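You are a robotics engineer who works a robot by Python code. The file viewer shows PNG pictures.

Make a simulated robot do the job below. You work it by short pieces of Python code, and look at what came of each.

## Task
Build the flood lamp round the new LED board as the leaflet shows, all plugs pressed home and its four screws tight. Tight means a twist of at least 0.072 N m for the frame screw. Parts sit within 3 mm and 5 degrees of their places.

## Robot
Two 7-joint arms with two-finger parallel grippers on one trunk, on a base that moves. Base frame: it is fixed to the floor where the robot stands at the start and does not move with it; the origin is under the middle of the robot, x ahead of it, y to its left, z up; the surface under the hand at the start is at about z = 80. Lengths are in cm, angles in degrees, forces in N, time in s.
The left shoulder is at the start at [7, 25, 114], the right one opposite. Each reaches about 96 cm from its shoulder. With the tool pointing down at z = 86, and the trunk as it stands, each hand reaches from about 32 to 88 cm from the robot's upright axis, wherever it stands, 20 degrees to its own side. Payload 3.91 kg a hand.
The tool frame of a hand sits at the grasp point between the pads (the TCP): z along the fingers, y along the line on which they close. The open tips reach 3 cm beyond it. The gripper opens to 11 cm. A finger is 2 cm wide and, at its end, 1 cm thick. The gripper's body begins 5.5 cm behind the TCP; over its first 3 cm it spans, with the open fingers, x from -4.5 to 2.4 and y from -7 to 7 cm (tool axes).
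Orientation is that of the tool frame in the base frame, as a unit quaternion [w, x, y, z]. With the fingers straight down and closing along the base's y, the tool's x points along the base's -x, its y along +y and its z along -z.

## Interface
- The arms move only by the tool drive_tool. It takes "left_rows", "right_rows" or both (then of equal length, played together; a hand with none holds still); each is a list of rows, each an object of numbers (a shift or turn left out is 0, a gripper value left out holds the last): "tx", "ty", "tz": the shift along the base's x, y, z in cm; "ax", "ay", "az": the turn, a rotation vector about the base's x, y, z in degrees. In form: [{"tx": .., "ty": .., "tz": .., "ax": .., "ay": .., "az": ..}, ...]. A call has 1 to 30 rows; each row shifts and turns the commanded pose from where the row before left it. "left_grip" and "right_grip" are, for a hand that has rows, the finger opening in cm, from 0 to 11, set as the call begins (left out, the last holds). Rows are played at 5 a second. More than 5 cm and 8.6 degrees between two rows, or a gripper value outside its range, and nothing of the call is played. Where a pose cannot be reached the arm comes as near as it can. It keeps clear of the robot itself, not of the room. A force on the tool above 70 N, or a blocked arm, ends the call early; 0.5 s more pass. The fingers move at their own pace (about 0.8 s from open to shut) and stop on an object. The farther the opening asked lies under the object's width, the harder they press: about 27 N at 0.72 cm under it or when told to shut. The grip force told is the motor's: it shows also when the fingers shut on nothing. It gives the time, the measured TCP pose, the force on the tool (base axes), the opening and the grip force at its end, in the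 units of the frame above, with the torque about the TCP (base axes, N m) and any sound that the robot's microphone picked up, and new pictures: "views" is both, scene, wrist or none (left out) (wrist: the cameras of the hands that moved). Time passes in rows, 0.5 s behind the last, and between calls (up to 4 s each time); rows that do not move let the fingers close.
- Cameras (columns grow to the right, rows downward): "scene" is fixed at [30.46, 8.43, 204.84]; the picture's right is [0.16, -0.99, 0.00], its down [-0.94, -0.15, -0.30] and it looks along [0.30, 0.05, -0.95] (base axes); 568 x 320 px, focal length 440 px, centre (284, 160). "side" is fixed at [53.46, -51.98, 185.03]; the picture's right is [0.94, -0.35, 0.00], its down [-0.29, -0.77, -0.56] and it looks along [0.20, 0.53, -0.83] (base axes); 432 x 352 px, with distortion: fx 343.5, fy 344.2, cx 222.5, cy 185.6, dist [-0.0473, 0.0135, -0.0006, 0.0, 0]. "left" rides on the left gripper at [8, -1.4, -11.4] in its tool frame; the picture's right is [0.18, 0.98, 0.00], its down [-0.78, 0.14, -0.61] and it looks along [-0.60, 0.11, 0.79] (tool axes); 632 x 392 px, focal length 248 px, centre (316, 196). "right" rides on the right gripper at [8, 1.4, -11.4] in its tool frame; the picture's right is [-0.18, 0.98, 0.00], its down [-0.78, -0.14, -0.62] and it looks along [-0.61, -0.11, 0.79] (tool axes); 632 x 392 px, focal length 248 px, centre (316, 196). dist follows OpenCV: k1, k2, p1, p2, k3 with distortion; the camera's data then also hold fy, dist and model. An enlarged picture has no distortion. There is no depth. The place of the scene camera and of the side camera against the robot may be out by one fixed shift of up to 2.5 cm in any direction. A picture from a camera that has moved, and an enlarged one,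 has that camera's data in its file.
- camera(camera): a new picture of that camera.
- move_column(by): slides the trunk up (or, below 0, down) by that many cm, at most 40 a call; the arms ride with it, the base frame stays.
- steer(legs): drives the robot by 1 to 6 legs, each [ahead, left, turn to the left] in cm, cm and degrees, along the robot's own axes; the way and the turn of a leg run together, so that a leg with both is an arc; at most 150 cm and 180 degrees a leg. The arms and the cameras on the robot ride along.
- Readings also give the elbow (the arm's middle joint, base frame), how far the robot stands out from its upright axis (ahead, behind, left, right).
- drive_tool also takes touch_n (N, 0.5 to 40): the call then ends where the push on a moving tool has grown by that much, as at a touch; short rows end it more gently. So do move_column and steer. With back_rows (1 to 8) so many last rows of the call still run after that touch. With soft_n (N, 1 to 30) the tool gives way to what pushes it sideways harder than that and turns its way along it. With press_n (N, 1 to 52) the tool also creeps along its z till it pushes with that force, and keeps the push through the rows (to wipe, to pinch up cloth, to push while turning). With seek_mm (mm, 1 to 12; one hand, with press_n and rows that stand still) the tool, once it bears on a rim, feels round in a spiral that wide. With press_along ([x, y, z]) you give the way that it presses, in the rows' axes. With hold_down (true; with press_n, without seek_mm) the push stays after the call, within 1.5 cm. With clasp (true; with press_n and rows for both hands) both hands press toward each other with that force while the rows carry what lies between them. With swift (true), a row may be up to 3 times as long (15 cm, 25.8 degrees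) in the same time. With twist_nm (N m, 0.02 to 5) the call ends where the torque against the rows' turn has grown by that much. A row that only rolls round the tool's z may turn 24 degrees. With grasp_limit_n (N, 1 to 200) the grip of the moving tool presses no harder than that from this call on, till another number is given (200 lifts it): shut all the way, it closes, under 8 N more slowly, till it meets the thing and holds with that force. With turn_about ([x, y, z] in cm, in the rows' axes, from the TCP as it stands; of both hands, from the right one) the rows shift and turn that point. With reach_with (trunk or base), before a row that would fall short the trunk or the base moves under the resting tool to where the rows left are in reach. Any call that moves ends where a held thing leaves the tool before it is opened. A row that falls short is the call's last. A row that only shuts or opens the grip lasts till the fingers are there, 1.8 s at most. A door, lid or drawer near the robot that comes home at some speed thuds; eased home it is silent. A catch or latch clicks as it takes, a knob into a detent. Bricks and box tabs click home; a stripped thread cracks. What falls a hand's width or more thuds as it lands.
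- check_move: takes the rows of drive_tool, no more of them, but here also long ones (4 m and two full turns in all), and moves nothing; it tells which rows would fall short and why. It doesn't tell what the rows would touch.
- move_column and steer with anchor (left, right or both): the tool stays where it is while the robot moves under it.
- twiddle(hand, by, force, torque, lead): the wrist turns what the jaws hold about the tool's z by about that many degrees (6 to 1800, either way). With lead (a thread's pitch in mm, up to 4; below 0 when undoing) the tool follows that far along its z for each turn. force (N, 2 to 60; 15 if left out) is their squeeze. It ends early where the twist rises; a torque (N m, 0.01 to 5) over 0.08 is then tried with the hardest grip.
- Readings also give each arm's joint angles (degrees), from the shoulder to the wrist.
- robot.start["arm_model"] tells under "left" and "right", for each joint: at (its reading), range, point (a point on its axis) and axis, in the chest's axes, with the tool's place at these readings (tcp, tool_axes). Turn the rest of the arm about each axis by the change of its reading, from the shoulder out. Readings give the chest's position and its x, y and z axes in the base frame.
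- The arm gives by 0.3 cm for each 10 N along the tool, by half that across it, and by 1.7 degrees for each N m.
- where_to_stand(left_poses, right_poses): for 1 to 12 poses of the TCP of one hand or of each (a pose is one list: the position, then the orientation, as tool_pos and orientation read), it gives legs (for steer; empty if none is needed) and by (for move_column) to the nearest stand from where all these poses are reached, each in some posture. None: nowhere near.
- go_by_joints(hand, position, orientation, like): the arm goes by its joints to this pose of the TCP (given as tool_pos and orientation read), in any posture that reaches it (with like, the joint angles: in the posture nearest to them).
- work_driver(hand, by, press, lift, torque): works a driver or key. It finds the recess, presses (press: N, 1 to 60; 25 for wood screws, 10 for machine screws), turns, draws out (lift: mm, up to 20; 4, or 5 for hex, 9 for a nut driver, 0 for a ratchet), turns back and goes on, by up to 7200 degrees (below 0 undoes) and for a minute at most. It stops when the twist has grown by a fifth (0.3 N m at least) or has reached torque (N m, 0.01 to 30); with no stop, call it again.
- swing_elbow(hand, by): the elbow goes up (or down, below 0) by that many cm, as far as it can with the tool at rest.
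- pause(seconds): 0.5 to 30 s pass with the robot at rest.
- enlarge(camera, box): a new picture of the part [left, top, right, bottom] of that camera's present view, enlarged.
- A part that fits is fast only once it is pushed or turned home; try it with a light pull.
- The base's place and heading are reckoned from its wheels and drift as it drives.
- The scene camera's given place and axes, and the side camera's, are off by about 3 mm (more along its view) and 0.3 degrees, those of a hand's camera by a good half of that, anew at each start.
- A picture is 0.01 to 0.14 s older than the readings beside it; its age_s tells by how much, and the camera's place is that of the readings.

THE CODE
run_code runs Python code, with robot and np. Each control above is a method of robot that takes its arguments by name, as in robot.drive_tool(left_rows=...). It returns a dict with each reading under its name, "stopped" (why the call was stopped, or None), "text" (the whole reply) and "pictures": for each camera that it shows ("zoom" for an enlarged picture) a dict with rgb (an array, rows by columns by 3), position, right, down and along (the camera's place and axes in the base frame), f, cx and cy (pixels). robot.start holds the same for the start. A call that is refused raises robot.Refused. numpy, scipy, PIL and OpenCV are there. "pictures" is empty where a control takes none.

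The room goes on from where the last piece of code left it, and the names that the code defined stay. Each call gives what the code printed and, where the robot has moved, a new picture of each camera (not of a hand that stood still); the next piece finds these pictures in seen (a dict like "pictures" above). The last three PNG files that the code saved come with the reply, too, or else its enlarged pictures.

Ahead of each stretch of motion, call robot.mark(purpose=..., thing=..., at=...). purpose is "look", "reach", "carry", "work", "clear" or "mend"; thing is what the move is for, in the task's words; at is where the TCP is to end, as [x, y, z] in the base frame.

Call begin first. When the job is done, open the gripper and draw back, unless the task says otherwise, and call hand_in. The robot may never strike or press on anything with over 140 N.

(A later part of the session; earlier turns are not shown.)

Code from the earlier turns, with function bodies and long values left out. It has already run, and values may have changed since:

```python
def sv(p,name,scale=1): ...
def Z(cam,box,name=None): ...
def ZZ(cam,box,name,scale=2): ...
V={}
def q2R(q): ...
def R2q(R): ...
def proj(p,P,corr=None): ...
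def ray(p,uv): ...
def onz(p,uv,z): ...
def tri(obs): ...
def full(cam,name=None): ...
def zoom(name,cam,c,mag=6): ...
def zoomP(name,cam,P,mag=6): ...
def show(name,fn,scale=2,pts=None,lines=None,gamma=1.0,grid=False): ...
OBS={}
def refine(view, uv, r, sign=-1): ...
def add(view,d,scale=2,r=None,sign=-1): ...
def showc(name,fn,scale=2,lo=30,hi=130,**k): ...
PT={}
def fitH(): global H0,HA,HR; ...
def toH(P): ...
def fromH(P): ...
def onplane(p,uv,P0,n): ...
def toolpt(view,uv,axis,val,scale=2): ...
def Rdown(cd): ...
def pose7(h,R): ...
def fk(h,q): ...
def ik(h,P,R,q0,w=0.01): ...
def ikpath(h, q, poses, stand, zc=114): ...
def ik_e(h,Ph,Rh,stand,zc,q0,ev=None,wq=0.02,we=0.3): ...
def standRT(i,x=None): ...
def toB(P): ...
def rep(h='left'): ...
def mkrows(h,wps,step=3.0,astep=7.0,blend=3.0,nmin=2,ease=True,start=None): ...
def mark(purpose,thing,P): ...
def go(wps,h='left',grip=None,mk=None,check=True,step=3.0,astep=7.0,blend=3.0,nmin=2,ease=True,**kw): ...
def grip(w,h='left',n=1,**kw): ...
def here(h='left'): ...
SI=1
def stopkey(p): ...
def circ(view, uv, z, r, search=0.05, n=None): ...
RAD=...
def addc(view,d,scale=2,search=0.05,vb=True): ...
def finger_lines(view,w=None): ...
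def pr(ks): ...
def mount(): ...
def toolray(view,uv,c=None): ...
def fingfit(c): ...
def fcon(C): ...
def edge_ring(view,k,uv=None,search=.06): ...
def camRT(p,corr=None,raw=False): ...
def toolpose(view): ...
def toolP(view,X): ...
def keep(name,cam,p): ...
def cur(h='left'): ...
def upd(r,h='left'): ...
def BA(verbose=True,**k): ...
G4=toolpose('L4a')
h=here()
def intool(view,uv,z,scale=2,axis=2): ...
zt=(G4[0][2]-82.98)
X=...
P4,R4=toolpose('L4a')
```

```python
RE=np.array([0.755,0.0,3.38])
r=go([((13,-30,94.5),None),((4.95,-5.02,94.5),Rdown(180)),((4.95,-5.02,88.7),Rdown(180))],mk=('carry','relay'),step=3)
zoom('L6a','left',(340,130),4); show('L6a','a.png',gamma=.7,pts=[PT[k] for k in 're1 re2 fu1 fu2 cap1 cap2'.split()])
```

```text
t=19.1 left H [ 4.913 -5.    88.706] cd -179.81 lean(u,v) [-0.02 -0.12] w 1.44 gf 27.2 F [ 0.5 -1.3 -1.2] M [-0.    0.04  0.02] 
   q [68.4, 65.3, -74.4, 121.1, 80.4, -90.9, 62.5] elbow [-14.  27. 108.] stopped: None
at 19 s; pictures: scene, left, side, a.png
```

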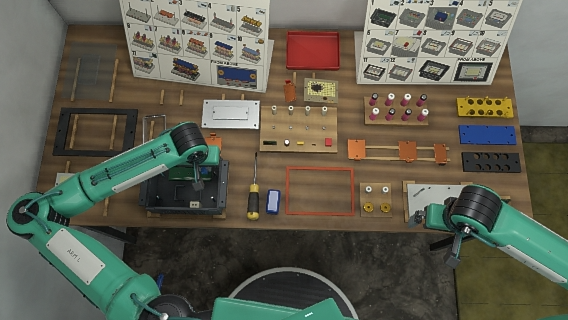

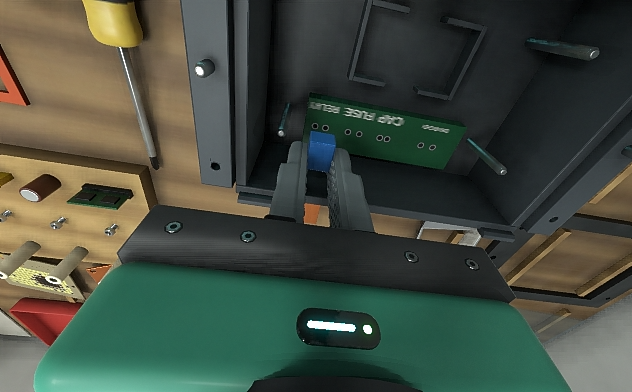

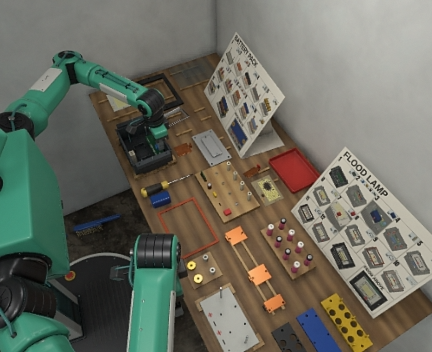

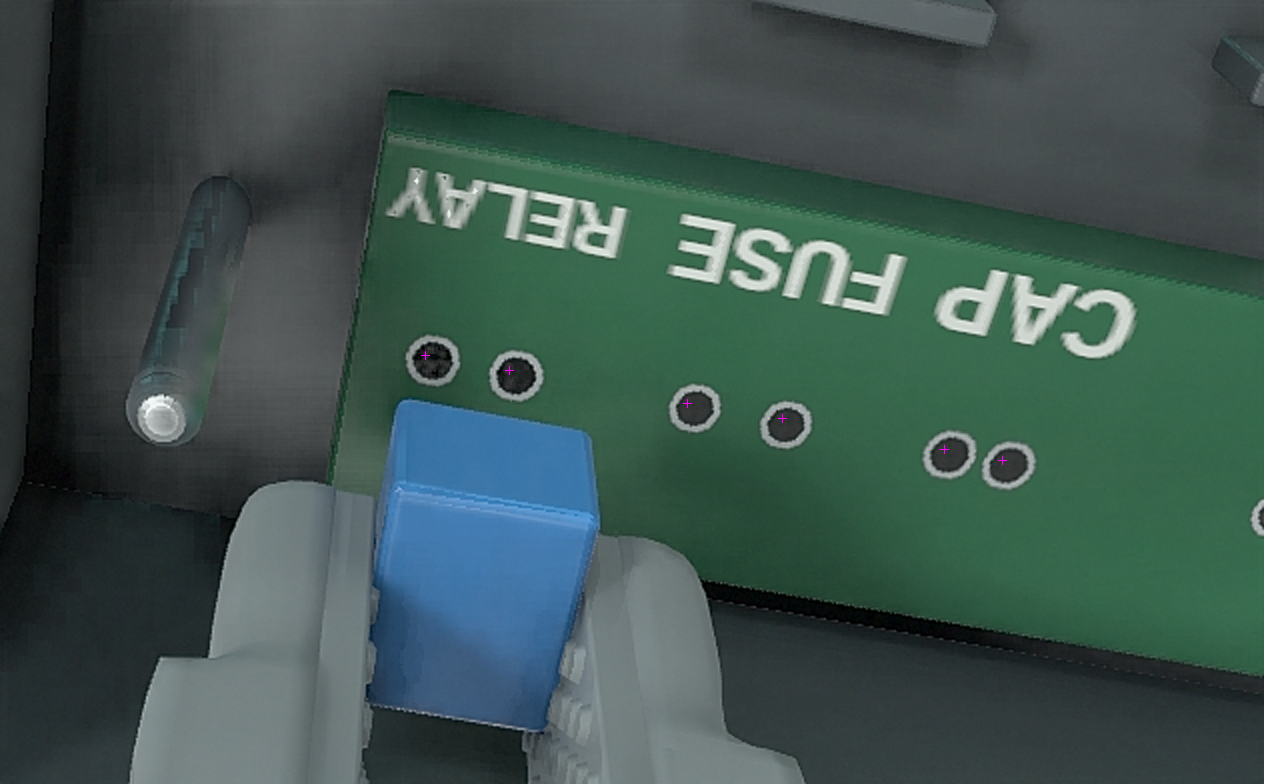

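```python
RAD.update({k:0.18 for k in 'ch1 ch2 cap1 cap2 fu1 fu2 re1 re2'.split()})
RAD.update({k:0.13 for k in 'tFL tFR tNL tNR'.split()}); RAD.update(pL=.17,pR=.17)
def auto(tag,keys,search=.15,mag=6,smin=1.7,vb=True):
    f=full('left'); keys=keys.split() if isinstance(keys,str) else keys; made=[]; got={}
    for k in keys:
        uv=proj(f,PT[k])
        if not(8<uv[0]<624 and 8<uv[1]<300): continue
        v=None
        for m in made:
            u=proj(V[m],PT[k])
            if 45<u[0]<587 and 45<u[1]<347: v=m;break
        if v is None: v=f'{tag}_{len(made)}'; zoom(v,'left',uv,mag); made.append(v)
        u0=proj(V[v],PT[k]); u,r,s=circ(v,u0,PT[k][2],RAD[k],search)
        got[k]=(v,u,r,s,toH(onz(V[v],u,PT[k][2]))-toH(PT[k]))
    good={k:g for k,g in got.items() if g[3]>smin}
    if good:
        med=np.median([g[4] for g in good.values()],0)
        good={k:g for k,g in good.items() if np.linalg.norm(g[4]-med)<0.1}
    for k,g in good.items(): OBS[k][g[0]]=g[1]
    if vb: print('; '.join(f"{k}{'' if k in good else '(X)'} {g[4][0]:.2f},{g[4][1]:.2f} r{g[2]:.2f} s{g[3]:.1f}" for k,g in got.items()))
auto('L6','re1 re2 fu1 fu2 cap1 cap2 ch1 ch2 sFR sFL tFR tFL tNL pR capT')
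BA(); rep(); pr('re1 re2 fu1 fu2 cap1 cap2 ch1 ch2 tFR')
def mid(*ks): return np.mean([PT[k] for k in ks],0)
P,R=cur(); print('relay',toH(P+R@RE),'holes',toH(mid('re1','re2')))
show('L6_0','a.png',1.5,pts=[PT[k] for k in 're1 re2 fu1 fu2 cap1 cap2 tFR'.split()])
```

```text
re1 0.04,0.08 r0.18 s3.6; re2 0.04,0.08 r0.18 s3.3; fu1 0.06,0.06 r0.17 s3.3; fu2 0.04,0.08 r0.18 s3.3; cap1 0.04,0.08 r0.18 s3.1; cap2 0.04,0.07 r0.18 s3.1; ch1 0.04,0.08 r0.18 s3.2; ch2 0.04,0.08 r0.18 s3.3; sFR 0.05,0.05 r0.26 s2.6; sFL 0.06,0.13 r0.26 s2.2; tFR(X) 0.00,0.05 r0.14 s1.6; tFL(X) 0.01,0.04 r0.15 s1.6; tNL(X) 0.01,0.17 r0.15 s1.5; pR 0.03,0.04 r0.16 s2.2; capT 0.08,-0.01 r0.62 s3.3
left [-0.179 -0.003  0.102] [-0.073 -0.039 -0.241] sd [0.02  0.046 0.048] [0.071 0.059 0.044]
stand [0.321 0.031] 0.03514062993603023 rms 0.58 H [56.492 39.874  0.   ] 7.88 zs 87.901
last stop adj (array([-0.005, -0.041, -0.028]), array([-0.006,  0.025,  0.001]))
bad []
t=19.1 left H [ 4.888 -5.061 88.675] cd -179.80 lean(u,v) [-0.05 -0.12] w 1.44 gf 27.2 F [ 0.5 -1.3 -1.2] M [-0.    0.04  0.02] 
   q [68.4, 65.3, -74.4, 121.1, 80.4, -90.9, 62.5] elbow [-14.  27. 108.] stopped: None
re1 4.18,-4.61,82.05; re2 4.18,-5.41,82.06; fu1 4.20,-1.94,81.99; fu2 4.20,-2.86,82.01; cap1 4.21,0.31,81.98; cap2 4.21,-0.29,81.98; ch1 4.21,4.12,81.98; ch2 4.21,3.11,81.98; tFR 3.59,-7.63,85.60
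relay [ 4.13  -5.071 85.295] holes [ 4.178 -5.012 82.055]
at 19 s; pictures: a.png
```

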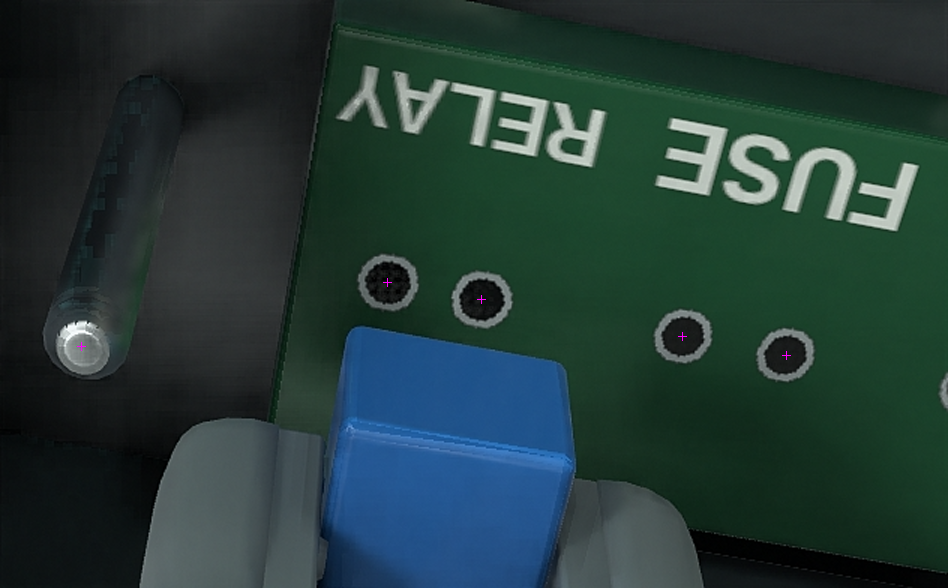

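```python
def place_tcp(off,target,R):  # TCP (H) so that tool point off lies at target (H)
    return toH(fromH(target)-R@np.asarray(off))
T=place_tcp(RE,(4.205,-5.01,81.98),Rdown(180)); print(T)
r=go([(T+[0,0,1.2],Rdown(180))],mk=('carry','relay'),step=1.0,touch_n=4)
auto('L7','fu1 fu2 cap1 cap2 ch1 ch2 sFR sFL pR',vb=False); BA(False); P,R=cur(); rep(); print('relay',toH(P+R@RE))
zoom('L7a','left',(335,150),4); show('L7a','a.png',1.5,gamma=.7)
```

```text
[ 4.96 -5.01 85.36]
t=20.5 left H [ 4.96  -5.083 86.526] cd 179.70 lean(u,v) [ 0.36 -0.15] w 1.44 gf 26.3 F [-0.  -0.1  0.3] M [0.   0.01 0.  ] 
   q [66.3, 65.2, -75.3, 120.5, 77.8, -88.7, 61.7] elbow [-15.  27. 106.] stopped: None
t=20.5 left H [ 4.992 -4.952 86.547] cd 179.70 lean(u,v) [ 0.38 -0.1 ] w 1.44 gf 26.3 F [-0.  -0.1  0.3] M [0.   0.01 0.  ] 
   q [66.3, 65.2, -75.3, 120.5, 77.8, -88.7, 61.7] elbow [-15.  27. 106.] stopped: None
relay [ 4.26  -4.954 83.162]
at 20 s; pictures: scene, left, side, a.png
```

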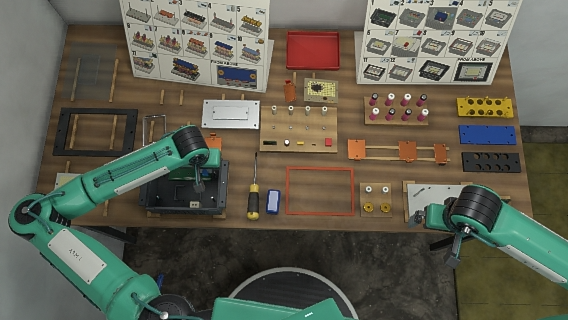

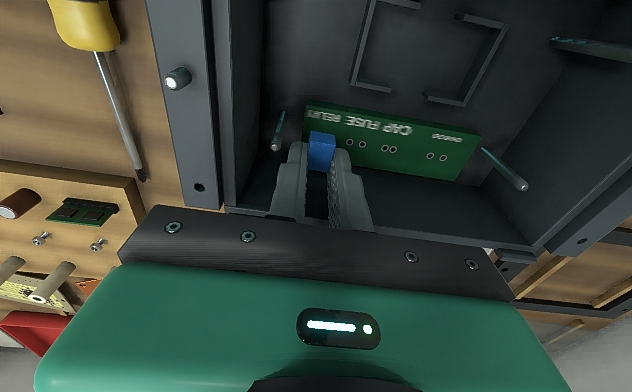

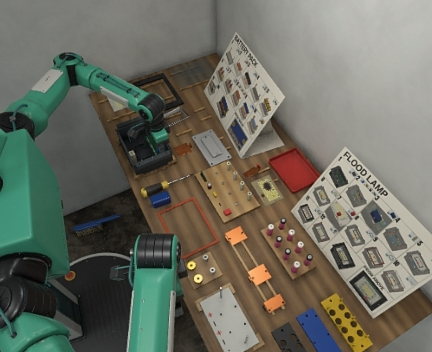

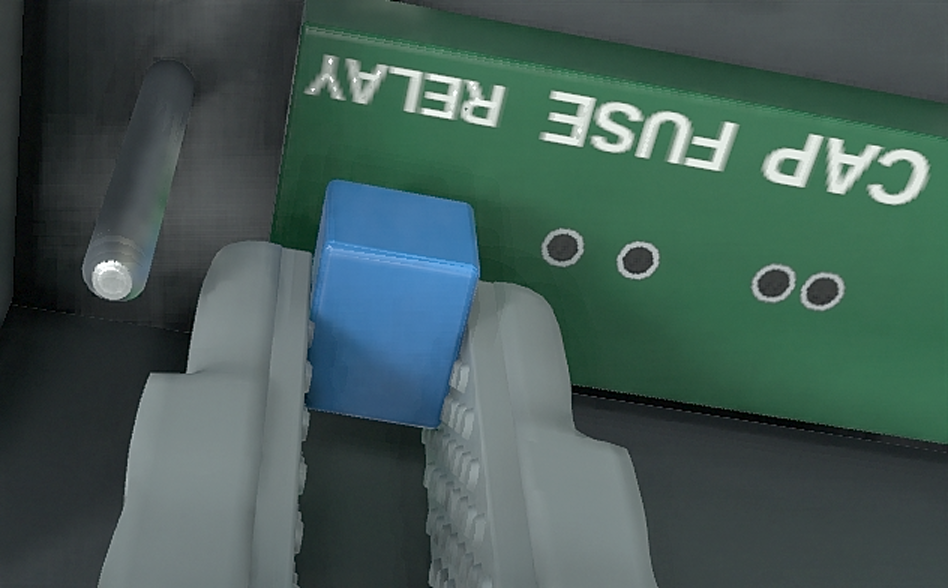

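```python
def rel(d,h='left',n=1,mk=None,**kw):
    # d: list of H shifts (each split in n rows)
    d=np.atleast_2d(np.array(d,float)); Rb=standRT(SI)[0]; rows=[]; ns=n if np.ndim(n) else [n]*len(d)
    for a,m in zip(d,ns):
        b=Rb.T@HR@a/m; rows+=[dict(tx=float(b[0]),ty=float(b[1]),tz=float(b[2]))]*m
    if mk: mark(mk[0],mk[1],cur(h)[0]+HR@d.sum(0))
    if 'grip' in kw: kw[h+'_grip']=float(kw.pop('grip'))
    return upd(robot.drive_tool(**{h+'_rows':rows},**kw),h)
r=rel([(-0.055,-0.056,-0.2),(0,0,-1.1)],n=[1,7],mk=('work','relay'),touch_n=5)
auto('L8','fu1 fu2 cap1 cap2 ch1 ch2 sFR sFL pR',vb=False); BA(False); P,R=cur(); rep(); print('relay',toH(P+R@RE))
zoom('L8a','left',(335,150),4); show('L8a','a.png',1.5,gamma=.7)
```

```text
extra: {'stopped in row 7 (left hand)': "the force on the tool changed by as much as was asked; the commanded pose now lies on the row's line, as far along as the tool got"}
t=22.3 left H [ 4.903 -5.033 85.872] cd 179.70 lean(u,v) [ 0.41 -0.16] w 1.44 gf 26.6 F [ 0.3 -0.  -2.1] M [ 0.03 -0.05  0.02] 
   q [65.6, 65.1, -75.6, 120.5, 77.0, -88.0, 61.8] elbow [-15.  27. 107.] stopped: stopped in row 7 (left hand): the force on the tool changed by as much as was asked; the commanded pose now lies on the row's line, as far along as the tool got
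t=22.3 left H [ 4.913 -5.016 85.888] cd 179.72 lean(u,v) [ 0.42 -0.15] w 1.44 gf 26.6 F [ 0.3 -0.  -2.1] M [ 0.03 -0.05  0.02] 
   q [65.6, 65.1, -75.6, 120.5, 77.0, -88.0, 61.8] elbow [-15.  27. 107.] stopped: stopped in row 7 (left hand): the force on the tool changed by as much as was asked; the commanded pose now lies on the row's line, as far along as the tool got
relay [ 4.183 -5.021 82.503]
at 22 s; pictures: scene, left, side, a.png
```

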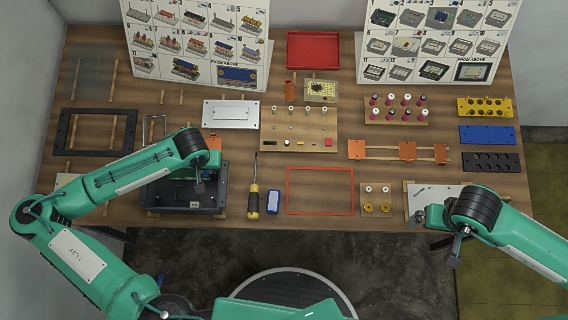

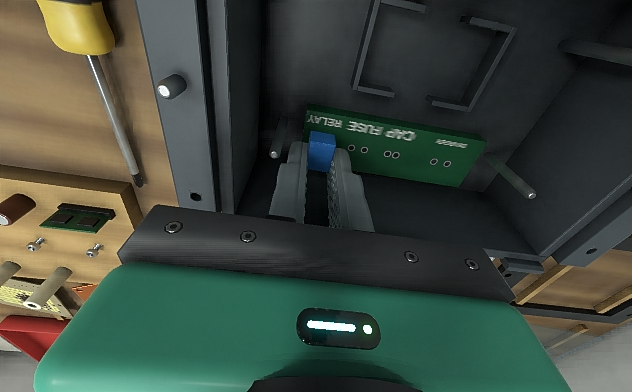

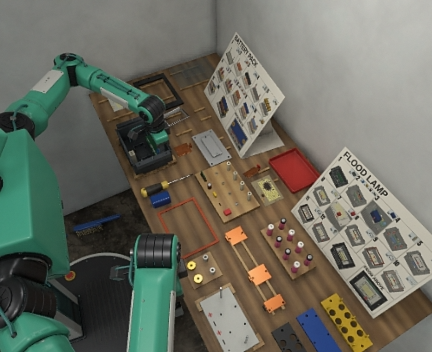

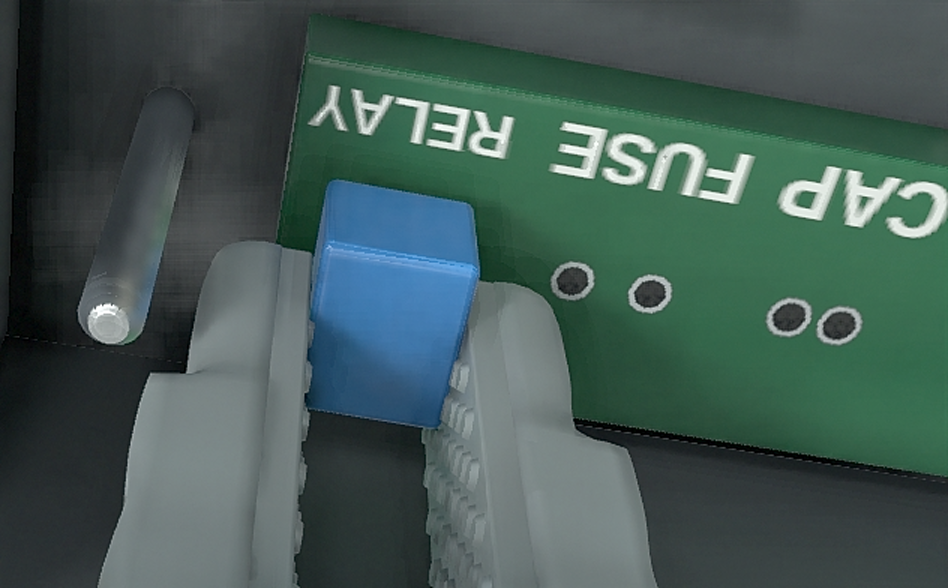

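```python
r=rel([(0.02,0,-1.0)],n=[7],mk=('work','relay'),touch_n=16)
auto('L9','fu1 fu2 cap1 cap2 ch1 ch2 sFR sFL pR',vb=False); BA(False); P,R=cur(); rep(); print('relay',toH(P+R@RE))
zoom('L9a','left',(335,150),4); show('L9a','a.png',1.5,gamma=.7)
```

```text
extra: {'heard': 'snap'}
t=24.1 left H [ 5.073 -5.07  85.503] cd 179.73 lean(u,v) [0.17 0.23] w 1.44 gf 27.4 F [-0.8  1.2  7.8] M [0.06 0.15 0.02] 
   q [65.1, 64.7, -75.8, 120.0, 76.5, -87.9, 61.8] elbow [-15.  27. 106.] stopped: None
t=24.1 left H [ 4.968 -5.078 85.406] cd 179.76 lean(u,v) [0.11 0.19] w 1.44 gf 27.4 F [-0.8  1.2  7.8] M [0.06 0.15 0.02] 
   q [65.1, 64.7, -75.8, 120.0, 76.5, -87.9, 61.8] elbow [-15.  27. 106.] stopped: None
relay [ 4.22  -5.063 82.025]
at 24 s; pictures: scene, left, side, a.png
```

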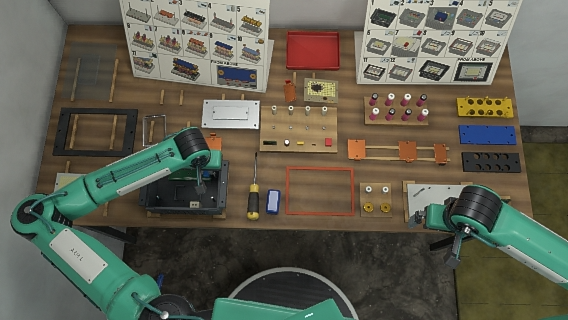

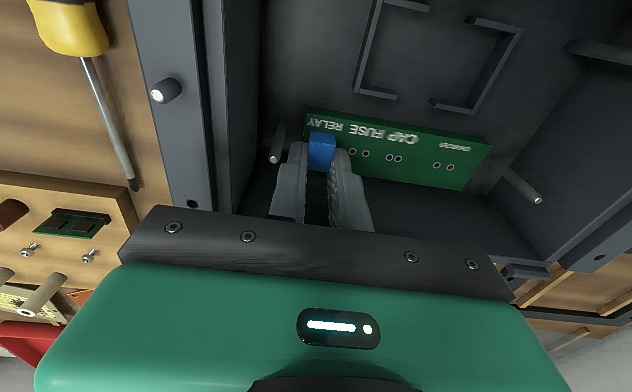

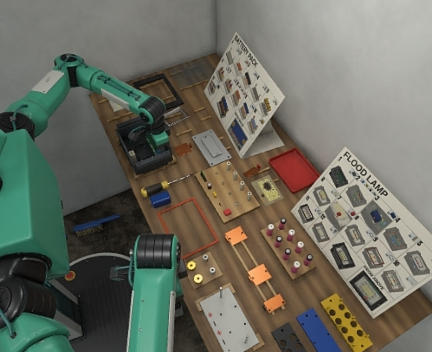

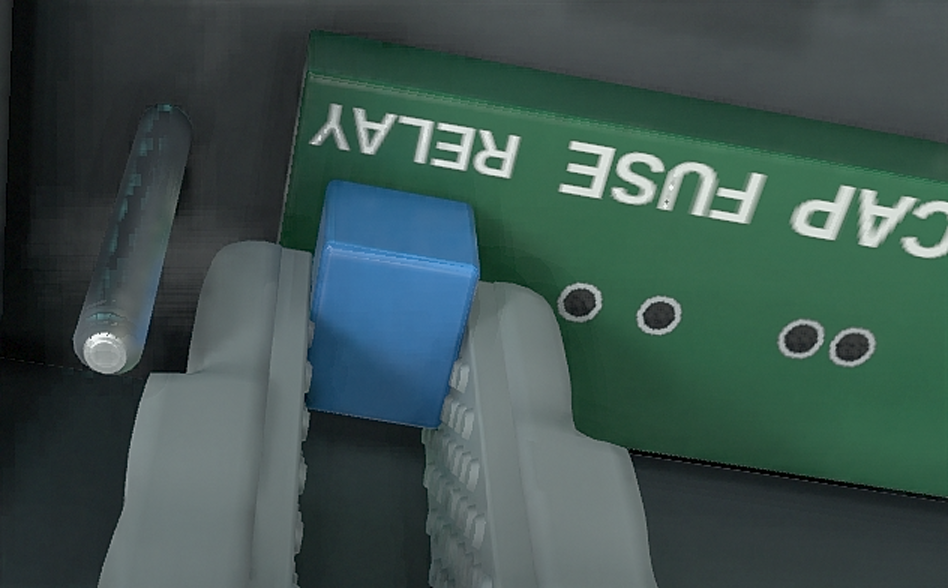

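```python
r=rel([(0,0,0.45)],mk=('clear','relay'))
r=grip(2.1)
h=here()
r=go([((h[0],h[1],93.5),None),((14.03,-28.03,93),Rdown(180)),((14.03,-28.03,87.4),Rdown(180))],mk=('reach','capacitor'),step=3,blend=[2.5,3])
auto('L10','capT sc1 sc2 sc3 sc4 hpNR hpFR sp1 sp2'); BA(False); rep(); pr('capT')
zoom('L10a','left',(322,150),5); show('L10a','a.png',1.5,gamma=.7)
zoomP('S10','scene',fromH((2,0,82)),6); show('S10','b.png',gamma=.7)
```

```text
t=24.5 left H [ 5.055 -5.063 85.503] cd 179.74 lean(u,v) [0.14 0.22] w 1.44 gf 27.0 F [0.1 1.2 0.6] M [0.01 0.04 0.01] 
   q [65.2, 64.8, -75.7, 120.1, 76.6, -88.0, 61.8] elbow [-15.  27. 106.] stopped: None
  extra: {'left_mean force': [0.09, 0.23, 0.39], 'right_mean force': [0.1, 0.44, 0.34]}
t=25.0 left H [ 5.041 -5.094 85.532] cd 179.74 lean(u,v) [0.13 0.16] w 2.05 gf 0.1 F [0.  0.3 0.4] M [ 0.02 -0.02  0.03] 
   q [65.2, 64.8, -75.7, 120.1, 76.6, -88.0, 61.8] elbow [-15.  27. 106.] stopped: None
t=29.0 left H [ 13.91  -28.     87.299] cd -179.69 lean(u,v) [-0.09 -0.09] w 2.05 gf 0.0 F [-0.4 -0.1 -1.1] M [-0.01  0.01 -0.01] 
   q [72.9, 28.7, -77.3, 95.1, 75.4, -95.3, 72.1] elbow [ -0.   7. 103.] stopped: None
capT -0.09,-0.01 r0.61 s3.0; sc1(X) 0.12,-0.16 r0.33 s0.4; sc2(X) 0.17,0.12 r0.32 s0.8; sc3(X) -0.10,0.03 r0.32 s1.6; sc4 -0.12,0.04 r0.28 s2.2; hpNR -0.11,-0.03 r0.37 s2.4; hpFR(X) 0.15,-0.03 r0.36 s0.3; sp1(X) 0.13,-0.15 r0.34 s0.4; sp2(X) 0.10,-0.14 r0.33 s0.7
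t=29.0 left H [ 13.971 -28.001  87.344] cd -179.68 lean(u,v) [-0.05 -0.12] w 2.05 gf 0.0 F [-0.4 -0.1 -1.1] M [-0.01  0.01 -0.01] 
   q [72.9, 28.7, -77.3, 95.1, 75.4, -95.3, 72.1] elbow [ -0.   7. 103.] stopped: None
capT 14.02,-28.02,83.63
at 29 s; pictures: scene, left, side, a.png, b.png
```

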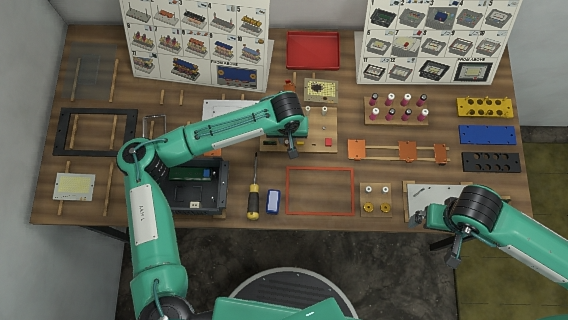

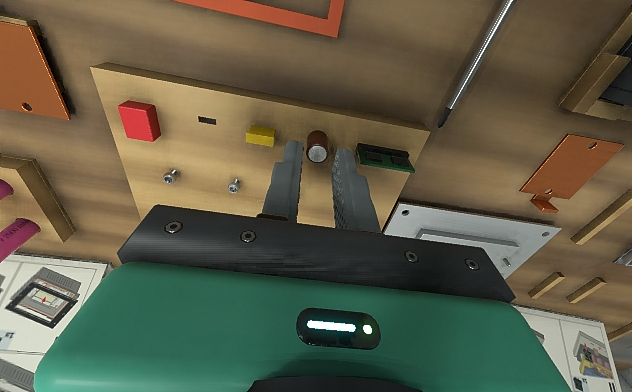

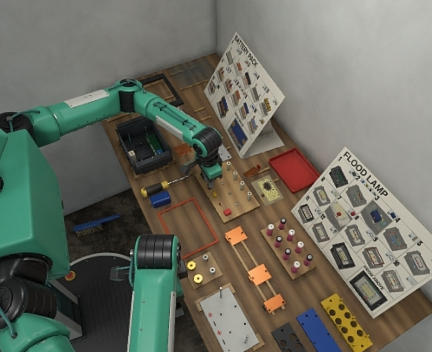

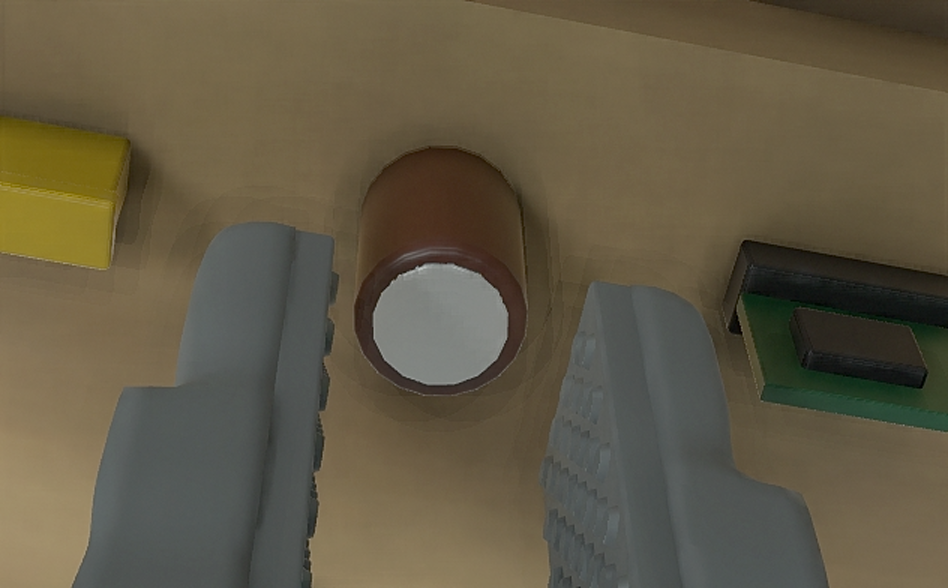

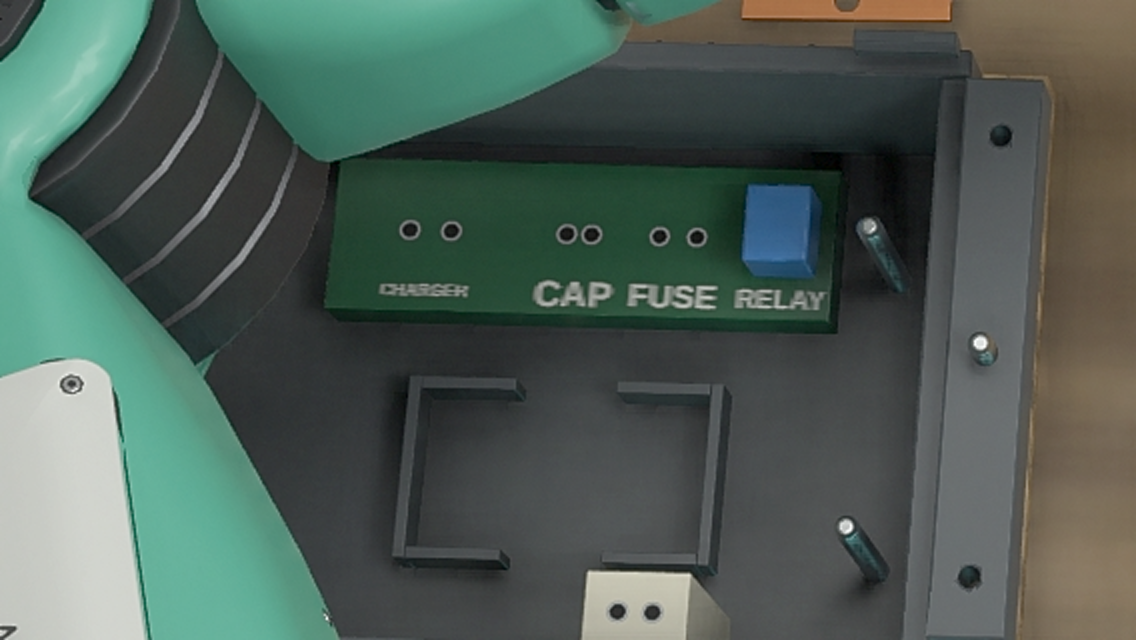

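```python
r=go([((14.02,-28.02,85.15),None)],mk=('reach','capacitor'),step=1.0,grip=2.5)
r=grip(0)
auto('L11','capT sc3 sc4 hpNR',vb=True); BA(False); rep()
zoom('L11a','left',(322,150),6); G=toolpose('L11a'); CAPT=(PT['capT']-G[0])@G[1]; print('cap top in tool',CAPT)
show('L11a','a.png',1.5,gamma=.7)
```

```text
t=30.4 left H [ 14.022 -28.002  85.129] cd -179.72 lean(u,v) [-0.19 -0.07] w 2.44 gf 0.1 F [ 0.1  0.6 -0.9] M [ 0.02 -0.01  0.02] 
   q [71.6, 28.7, -78.9, 94.2, 74.1, -93.0, 71.7] elbow [  0.   7. 103.] stopped: None
  extra: {'left_mean force': [0.19, 0.18, 0.22], 'right_mean force': [-0.11, 0.09, -0.1]}
t=31.0 left H [ 13.996 -28.02   85.158] cd -179.69 lean(u,v) [-0.2  -0.01] w 1.47 gf 27.0 F [0.6 0.1 0.2] M [-0.01 -0.02  0.  ] 
   q [71.6, 28.6, -78.9, 94.1, 74.2, -93.0, 71.5] elbow [  0.   7. 103.] stopped: None
capT 0.08,0.01 r0.62 s2.9; sc3(X) 0.04,-0.09 r0.32 s1.4; sc4(X) 0.02,-0.13 r0.29 s2.1; hpNR 0.03,0.00 r0.37 s2.3
t=31.0 left H [ 13.937 -28.032  85.155] cd -179.74 lean(u,v) [-0.19  0.02] w 1.47 gf 27.0 F [0.6 0.1 0.2] M [-0.01 -0.02  0.  ] 
   q [71.6, 28.6, -78.9, 94.1, 74.2, -93.0, 71.5] elbow [  0.   7. 103.] stopped: None
cap top in tool [-0.084  0.007  1.519]
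at 31 s; pictures: scene, left, side, a.png
```

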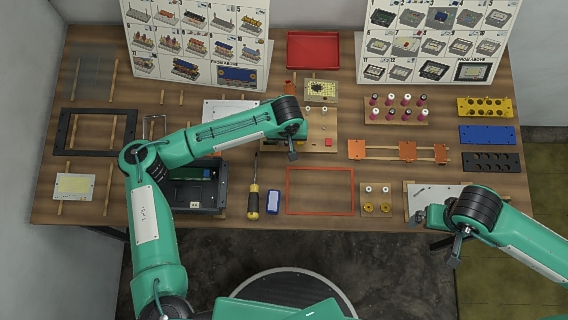

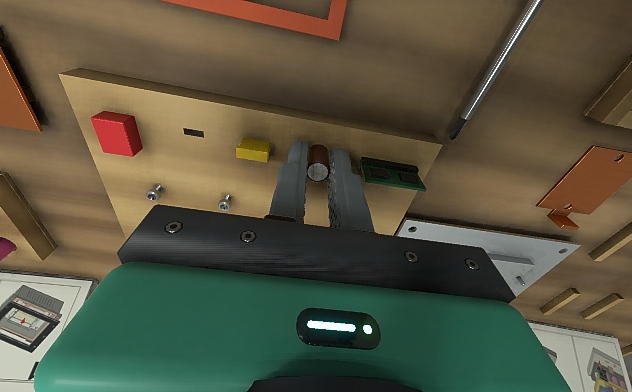

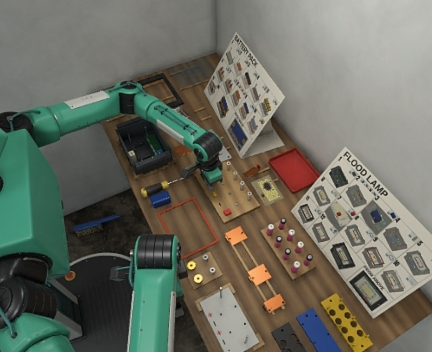

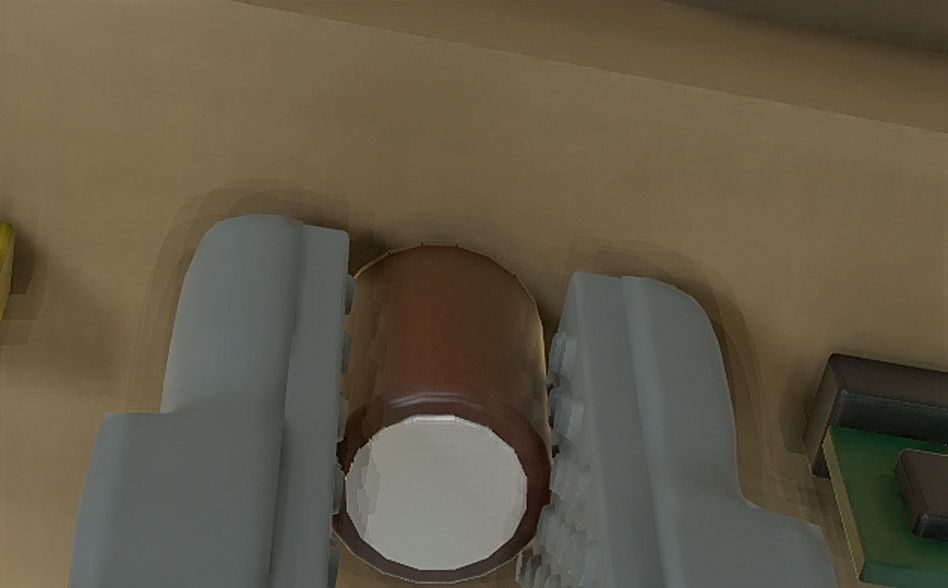

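```python
CAP=np.array([-0.084,0.0,3.72]); h=here()
T=place_tcp(CAP,(4.21,0.01,81.98),Rdown(180)); print(T)
r=go([((h[0],h[1],94.5),None),((T[0],T[1],94.5),Rdown(180)),(T+[0,0,1.7],Rdown(180))],mk=('carry','capacitor'),step=3,blend=[4,3])
auto('L12','fu1 fu2 ch1 ch2 sFR sFL pR pL tFR tFL',vb=True); BA(False); rep()
zoom('L12a','left',(322,150),6); P,R=cur()
u,rr,s=circ('L12a',proj(V['L12a'],P+R@CAPT),(P+R@CAPT)[2],0.615,.1); print('top in tool',intool('L12a',u,CAPT[2],1),rr,'cap',toH(P+R@CAP))
show('L12a','a.png',1.5,gamma=.7)
```

```text
[ 4.126  0.01  85.7  ]
t=35.4 left H [ 4.262  0.157 87.389] cd 179.73 lean(u,v) [ 0.16 -0.1 ] w 1.47 gf 26.8 F [0.  0.  1.2] M [-0.03 -0.01  0.03] 
   q [63.6, 72.6, -71.8, 121.3, 79.6, -87.7, 55.2] elbow [-19.  29. 108.] stopped: None
fu1 0.06,-0.06 r0.17 s3.1; fu2 0.05,-0.05 r0.17 s3.1; ch1 0.09,-0.07 r0.18 s3.1; ch2 0.09,-0.07 r0.18 s2.9; sFR -0.01,-0.03 r0.25 s2.8; sFL 0.13,-0.09 r0.26 s2.3; pR(X) 0.02,0.00 r0.17 s1.6; pL(X) 0.16,-0.03 r0.19 s1.3; tFR 0.07,-0.05 r0.15 s1.7; tFL(X) 0.14,-0.01 r0.15 s1.5
t=35.4 left H [ 4.179  0.228 87.417] cd 179.94 lean(u,v) [ 0.15 -0.17] w 1.47 gf 26.8 F [0.  0.  1.2] M [-0.03 -0.01  0.03] 
   q [63.6, 72.6, -71.8, 121.3, 79.6, -87.7, 55.2] elbow [-19.  29. 108.] stopped: None
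top in tool [-0.094  0.009  1.519] 0.6213914879342064 cap [ 4.273  0.217 83.697]
at 35 s; pictures: scene, left, side, a.png
```

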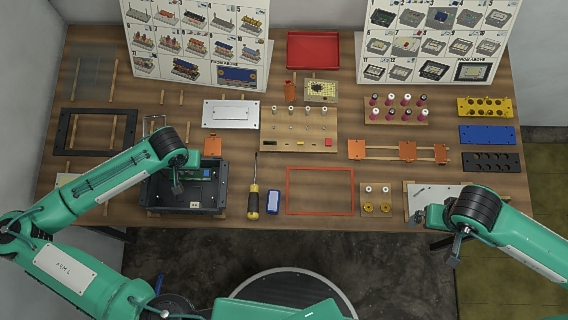

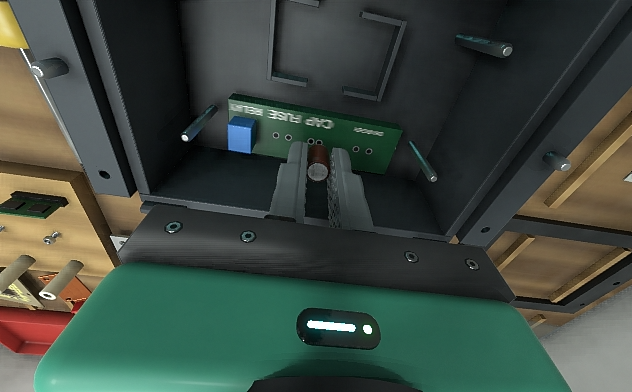

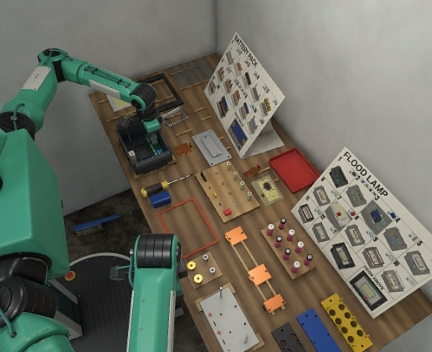

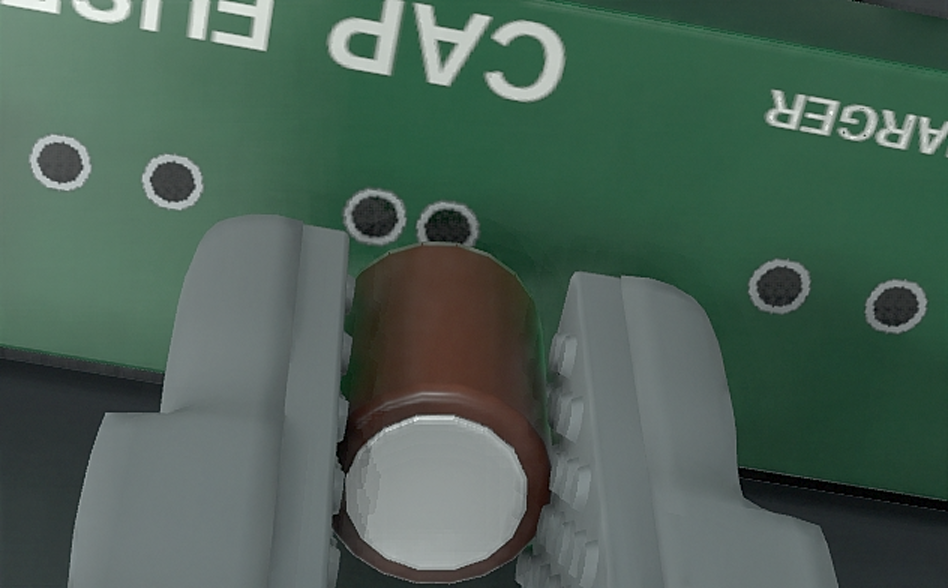

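```python
CAP=np.array([-0.094,0.005,3.72]); P,R=cur(); e=np.array([4.21,0.01,81.98])-toH(P+R@CAP); print(e)
r=rel([(e[0],e[1],-0.5),(0,0,-1.0)],n=[2,7],mk=('work','capacitor'),touch_n=4)
auto('L13','fu1 fu2 ch1 ch2 sFR sFL pR',vb=False); BA(False); P,R=cur(); rep(); print('cap',toH(P+R@CAP))
zoom('L13a','left',(322,150),6); show('L13a','a.png',1.5,gamma=.7)
```

```text
[-0.073 -0.212 -1.717]
  extra: {'stopped in row 9 (left hand)': "the force on the tool changed by as much as was asked; the commanded pose now lies on the row's line, as far along as the tool got"}
t=37.8 left H [ 4.016 -0.108 86.323] cd 179.77 lean(u,v) [ 0.12 -0.12] w 1.47 gf 27.0 F [-0.1  0.5 -0.5] M [0.01 0.02 0.02] 
   q [63.5, 72.2, -73.9, 121.1, 78.4, -85.9, 55.8] elbow [-19.  29. 108.] stopped: stopped in row 9 (left hand): the force on the tool changed by as much as was asked; the commanded pose now lies on the row's line, as far along as the tool got
t=37.8 left H [ 4.035 -0.052 86.277] cd 179.82 lean(u,v) [ 0.11 -0.13] w 1.47 gf 27.0 F [-0.1  0.5 -0.5] M [0.01 0.02 0.02] 
   q [63.5, 72.2, -73.9, 121.1, 78.4, -85.9, 55.8] elbow [-19.  29. 108.] stopped: stopped in row 9 (left hand): the force on the tool changed by as much as was asked; the commanded pose now lies on the row's line, as far along as the tool got
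cap [ 4.136 -0.055 82.558]
at 38 s; pictures: scene, left, side, a.png
```

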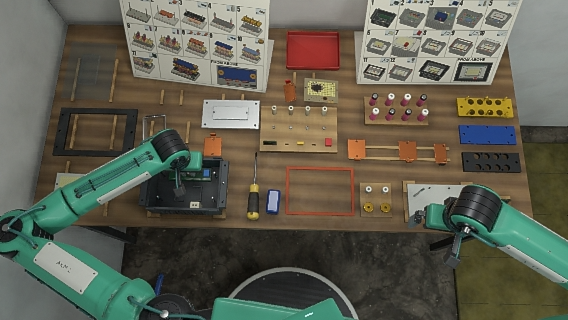

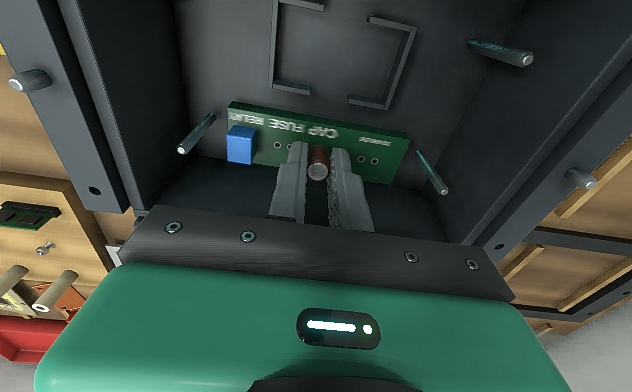

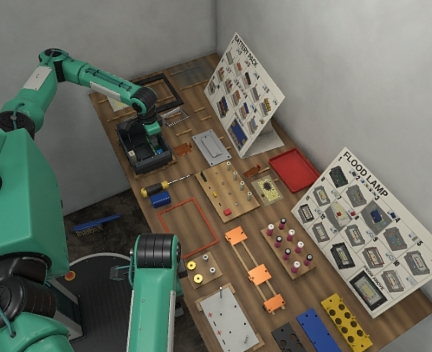

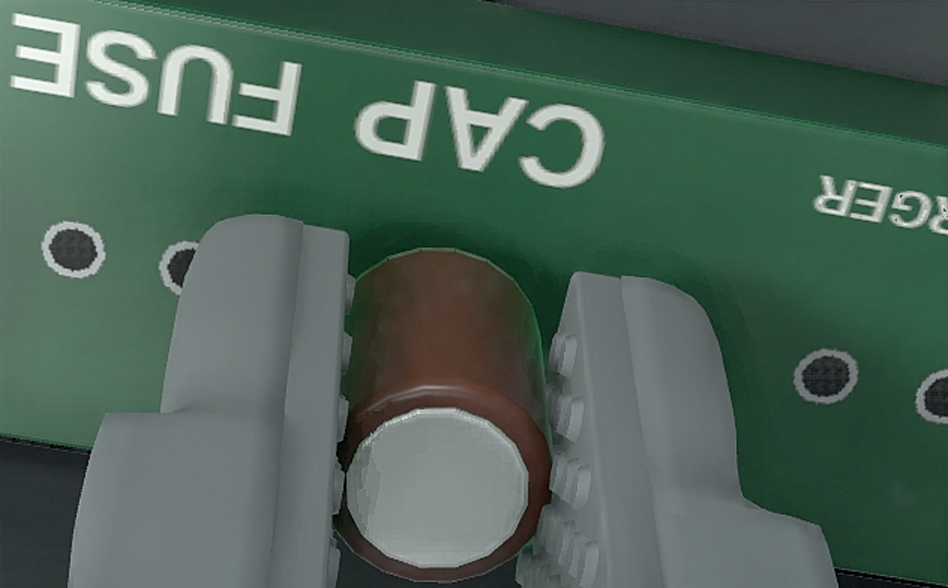

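```python
r=rel([(0.08,0.055,-0.05),(0,0,-1.0)],n=[1,7],mk=('work','capacitor'),touch_n=16)
auto('L14','fu2 ch1 ch2 sFR sFL pR',vb=False); BA(False); P,R=cur(); rep(); print('cap',toH(P+R@CAP))
zoom('L14a','left',(322,150),6); show('L14a','a.png',1.5,gamma=.7)
```

```text
extra: {'heard': 'snap'}
t=39.6 left H [ 4.068 -0.043 85.583] cd 179.76 lean(u,v) [-0.01 -0.11] w 1.47 gf 27.2 F [-3.2  2.   9.9] M [0.03 0.17 0.05] 
   q [62.8, 71.9, -74.2, 120.5, 77.8, -85.4, 55.4] elbow [-19.  29. 108.] stopped: None
t=39.6 left H [ 4.088  0.001 85.606] cd 179.87 lean(u,v) [ 0.01 -0.14] w 1.47 gf 27.2 F [-3.2  2.   9.9] M [0.03 0.17 0.05] 
   q [62.8, 71.9, -74.2, 120.5, 77.8, -85.4, 55.4] elbow [-19.  29. 108.] stopped: None
cap [ 4.182 -0.003 81.886]
at 40 s; pictures: scene, left, side, a.png
```

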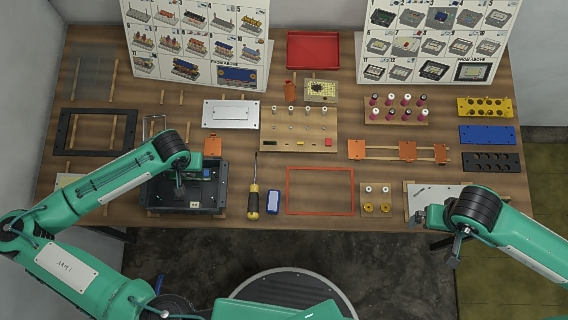

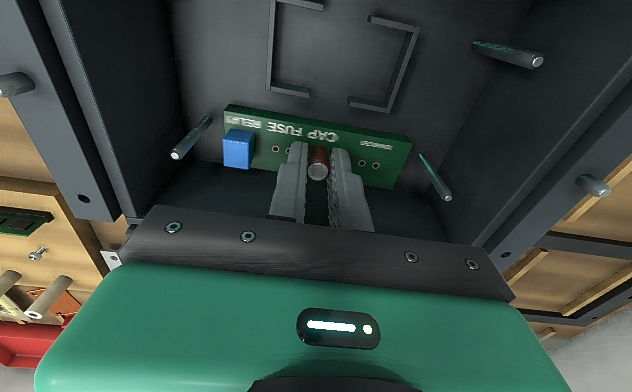

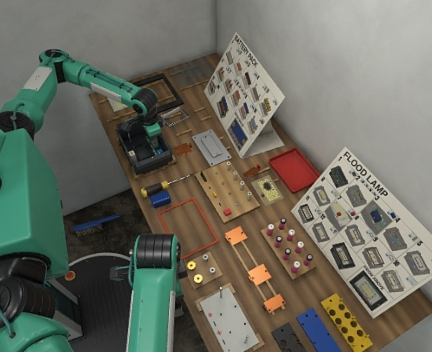

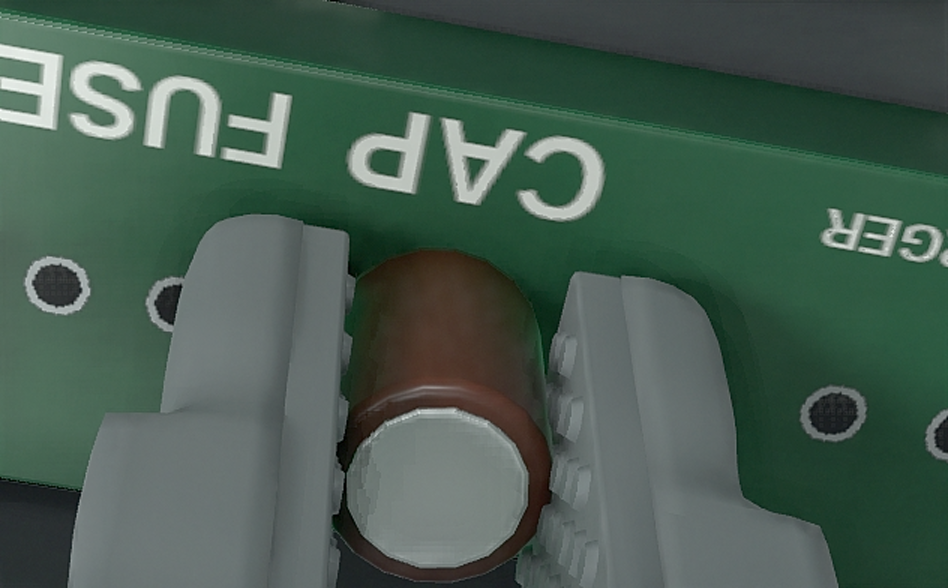

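```python
r=rel([(-0.03,0.02,0.42)],mk=('clear','capacitor'))
r=grip(2.1)
h=here()
r=go([((h[0],h[1],93.5),None),((14.0,-32.03,93),Rdown(90)),((14.0,-32.03,87.0),Rdown(90))],mk=('reach','fuse'),step=3,astep=8,blend=[2.5,3])
auto('L15','sc1 sc2 sc3 sc4 sp2 sp3 sp4'); BA(); rep()
zoom('L15a','left',(320,135),4); show('L15a','a.png',2,gamma=.7,pts=[PT[k] for k in 'slreNR slreNL slreFR slreFL fuFL fuFR fuNL fuNR plFL plFR plNL plNR'.split()])
zoomP('S15','scene',fromH((2,0,82)),6); show('S15','b.png',gamma=.7)
```

```text
t=40.2 left H [ 4.13  -0.04  85.571] cd 179.77 lean(u,v) [-0.12 -0.1 ] w 1.47 gf 27.2 F [-1.8  0.6  0.2] M [-0.    0.13 -0.02] 
   q [62.9, 71.9, -74.1, 120.5, 78.0, -85.5, 55.4] elbow [-19.  29. 108.] stopped: None
  extra: {'left_mean force': [-0.99, -0.34, -0.05], 'right_mean force': [-0.15, 0.03, 0.15]}
t=40.8 left H [ 4.217 -0.106 85.581] cd 179.82 lean(u,v) [ 0.23 -0.13] w 2.04 gf 0.0 F [ 0.7 -0.7 -0.3] M [-0.01 -0.01 -0.01] 
   q [62.8, 72.0, -74.1, 120.7, 77.6, -85.3, 55.6] elbow [-19.  30. 108.] stopped: None
t=45.4 left H [ 13.835 -31.864  87.032] cd 90.02 lean(u,v) [0.08 0.33] w 2.04 gf 0.1 F [-0.7 -0.7  0.6] M [-0.01  0.02  0.  ] 
   q [74.6, 23.6, -80.7, 91.3, 75.6, -93.4, -16.1] elbow [  1.   3. 104.] stopped: None
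sc1(X) -0.09,0.09 r0.33 s2.1; sc2 -0.03,0.01 r0.33 s1.7; sc3 -0.06,-0.04 r0.29 s1.8; sc4(X) 0.06,0.03 r0.30 s0.6; sp2 -0.02,-0.01 r0.37 s3.3; sp3 -0.03,-0.04 r0.37 s2.8; sp4(X) -0.14,0.20 r0.36 s0.5
left [-0.173 -0.012  0.092] [-0.088 -0.052 -0.256] sd [0.017 0.042 0.045] [0.065 0.05  0.038]
stand [0.265 0.058] 0.0743925775182368 rms 0.59 H [56.447 39.842  0.   ] 7.87 zs 87.937
last stop adj (array([ 0.028, -0.002, -0.021]), array([-0.002, -0.009,  0.025]))
bad []
t=45.4 left H [ 13.885 -31.868  87.011] cd 90.06 lean(u,v) [0.08 0.33] w 2.04 gf 0.1 F [-0.7 -0.7  0.6] M [-0.01  0.02  0.  ] 
   q [74.6, 23.6, -80.7, 91.3, 75.6, -93.4, -16.1] elbow [  1.   3. 104.] stopped: None
at 45 s; pictures: scene, left, side, a.png, b.png
```

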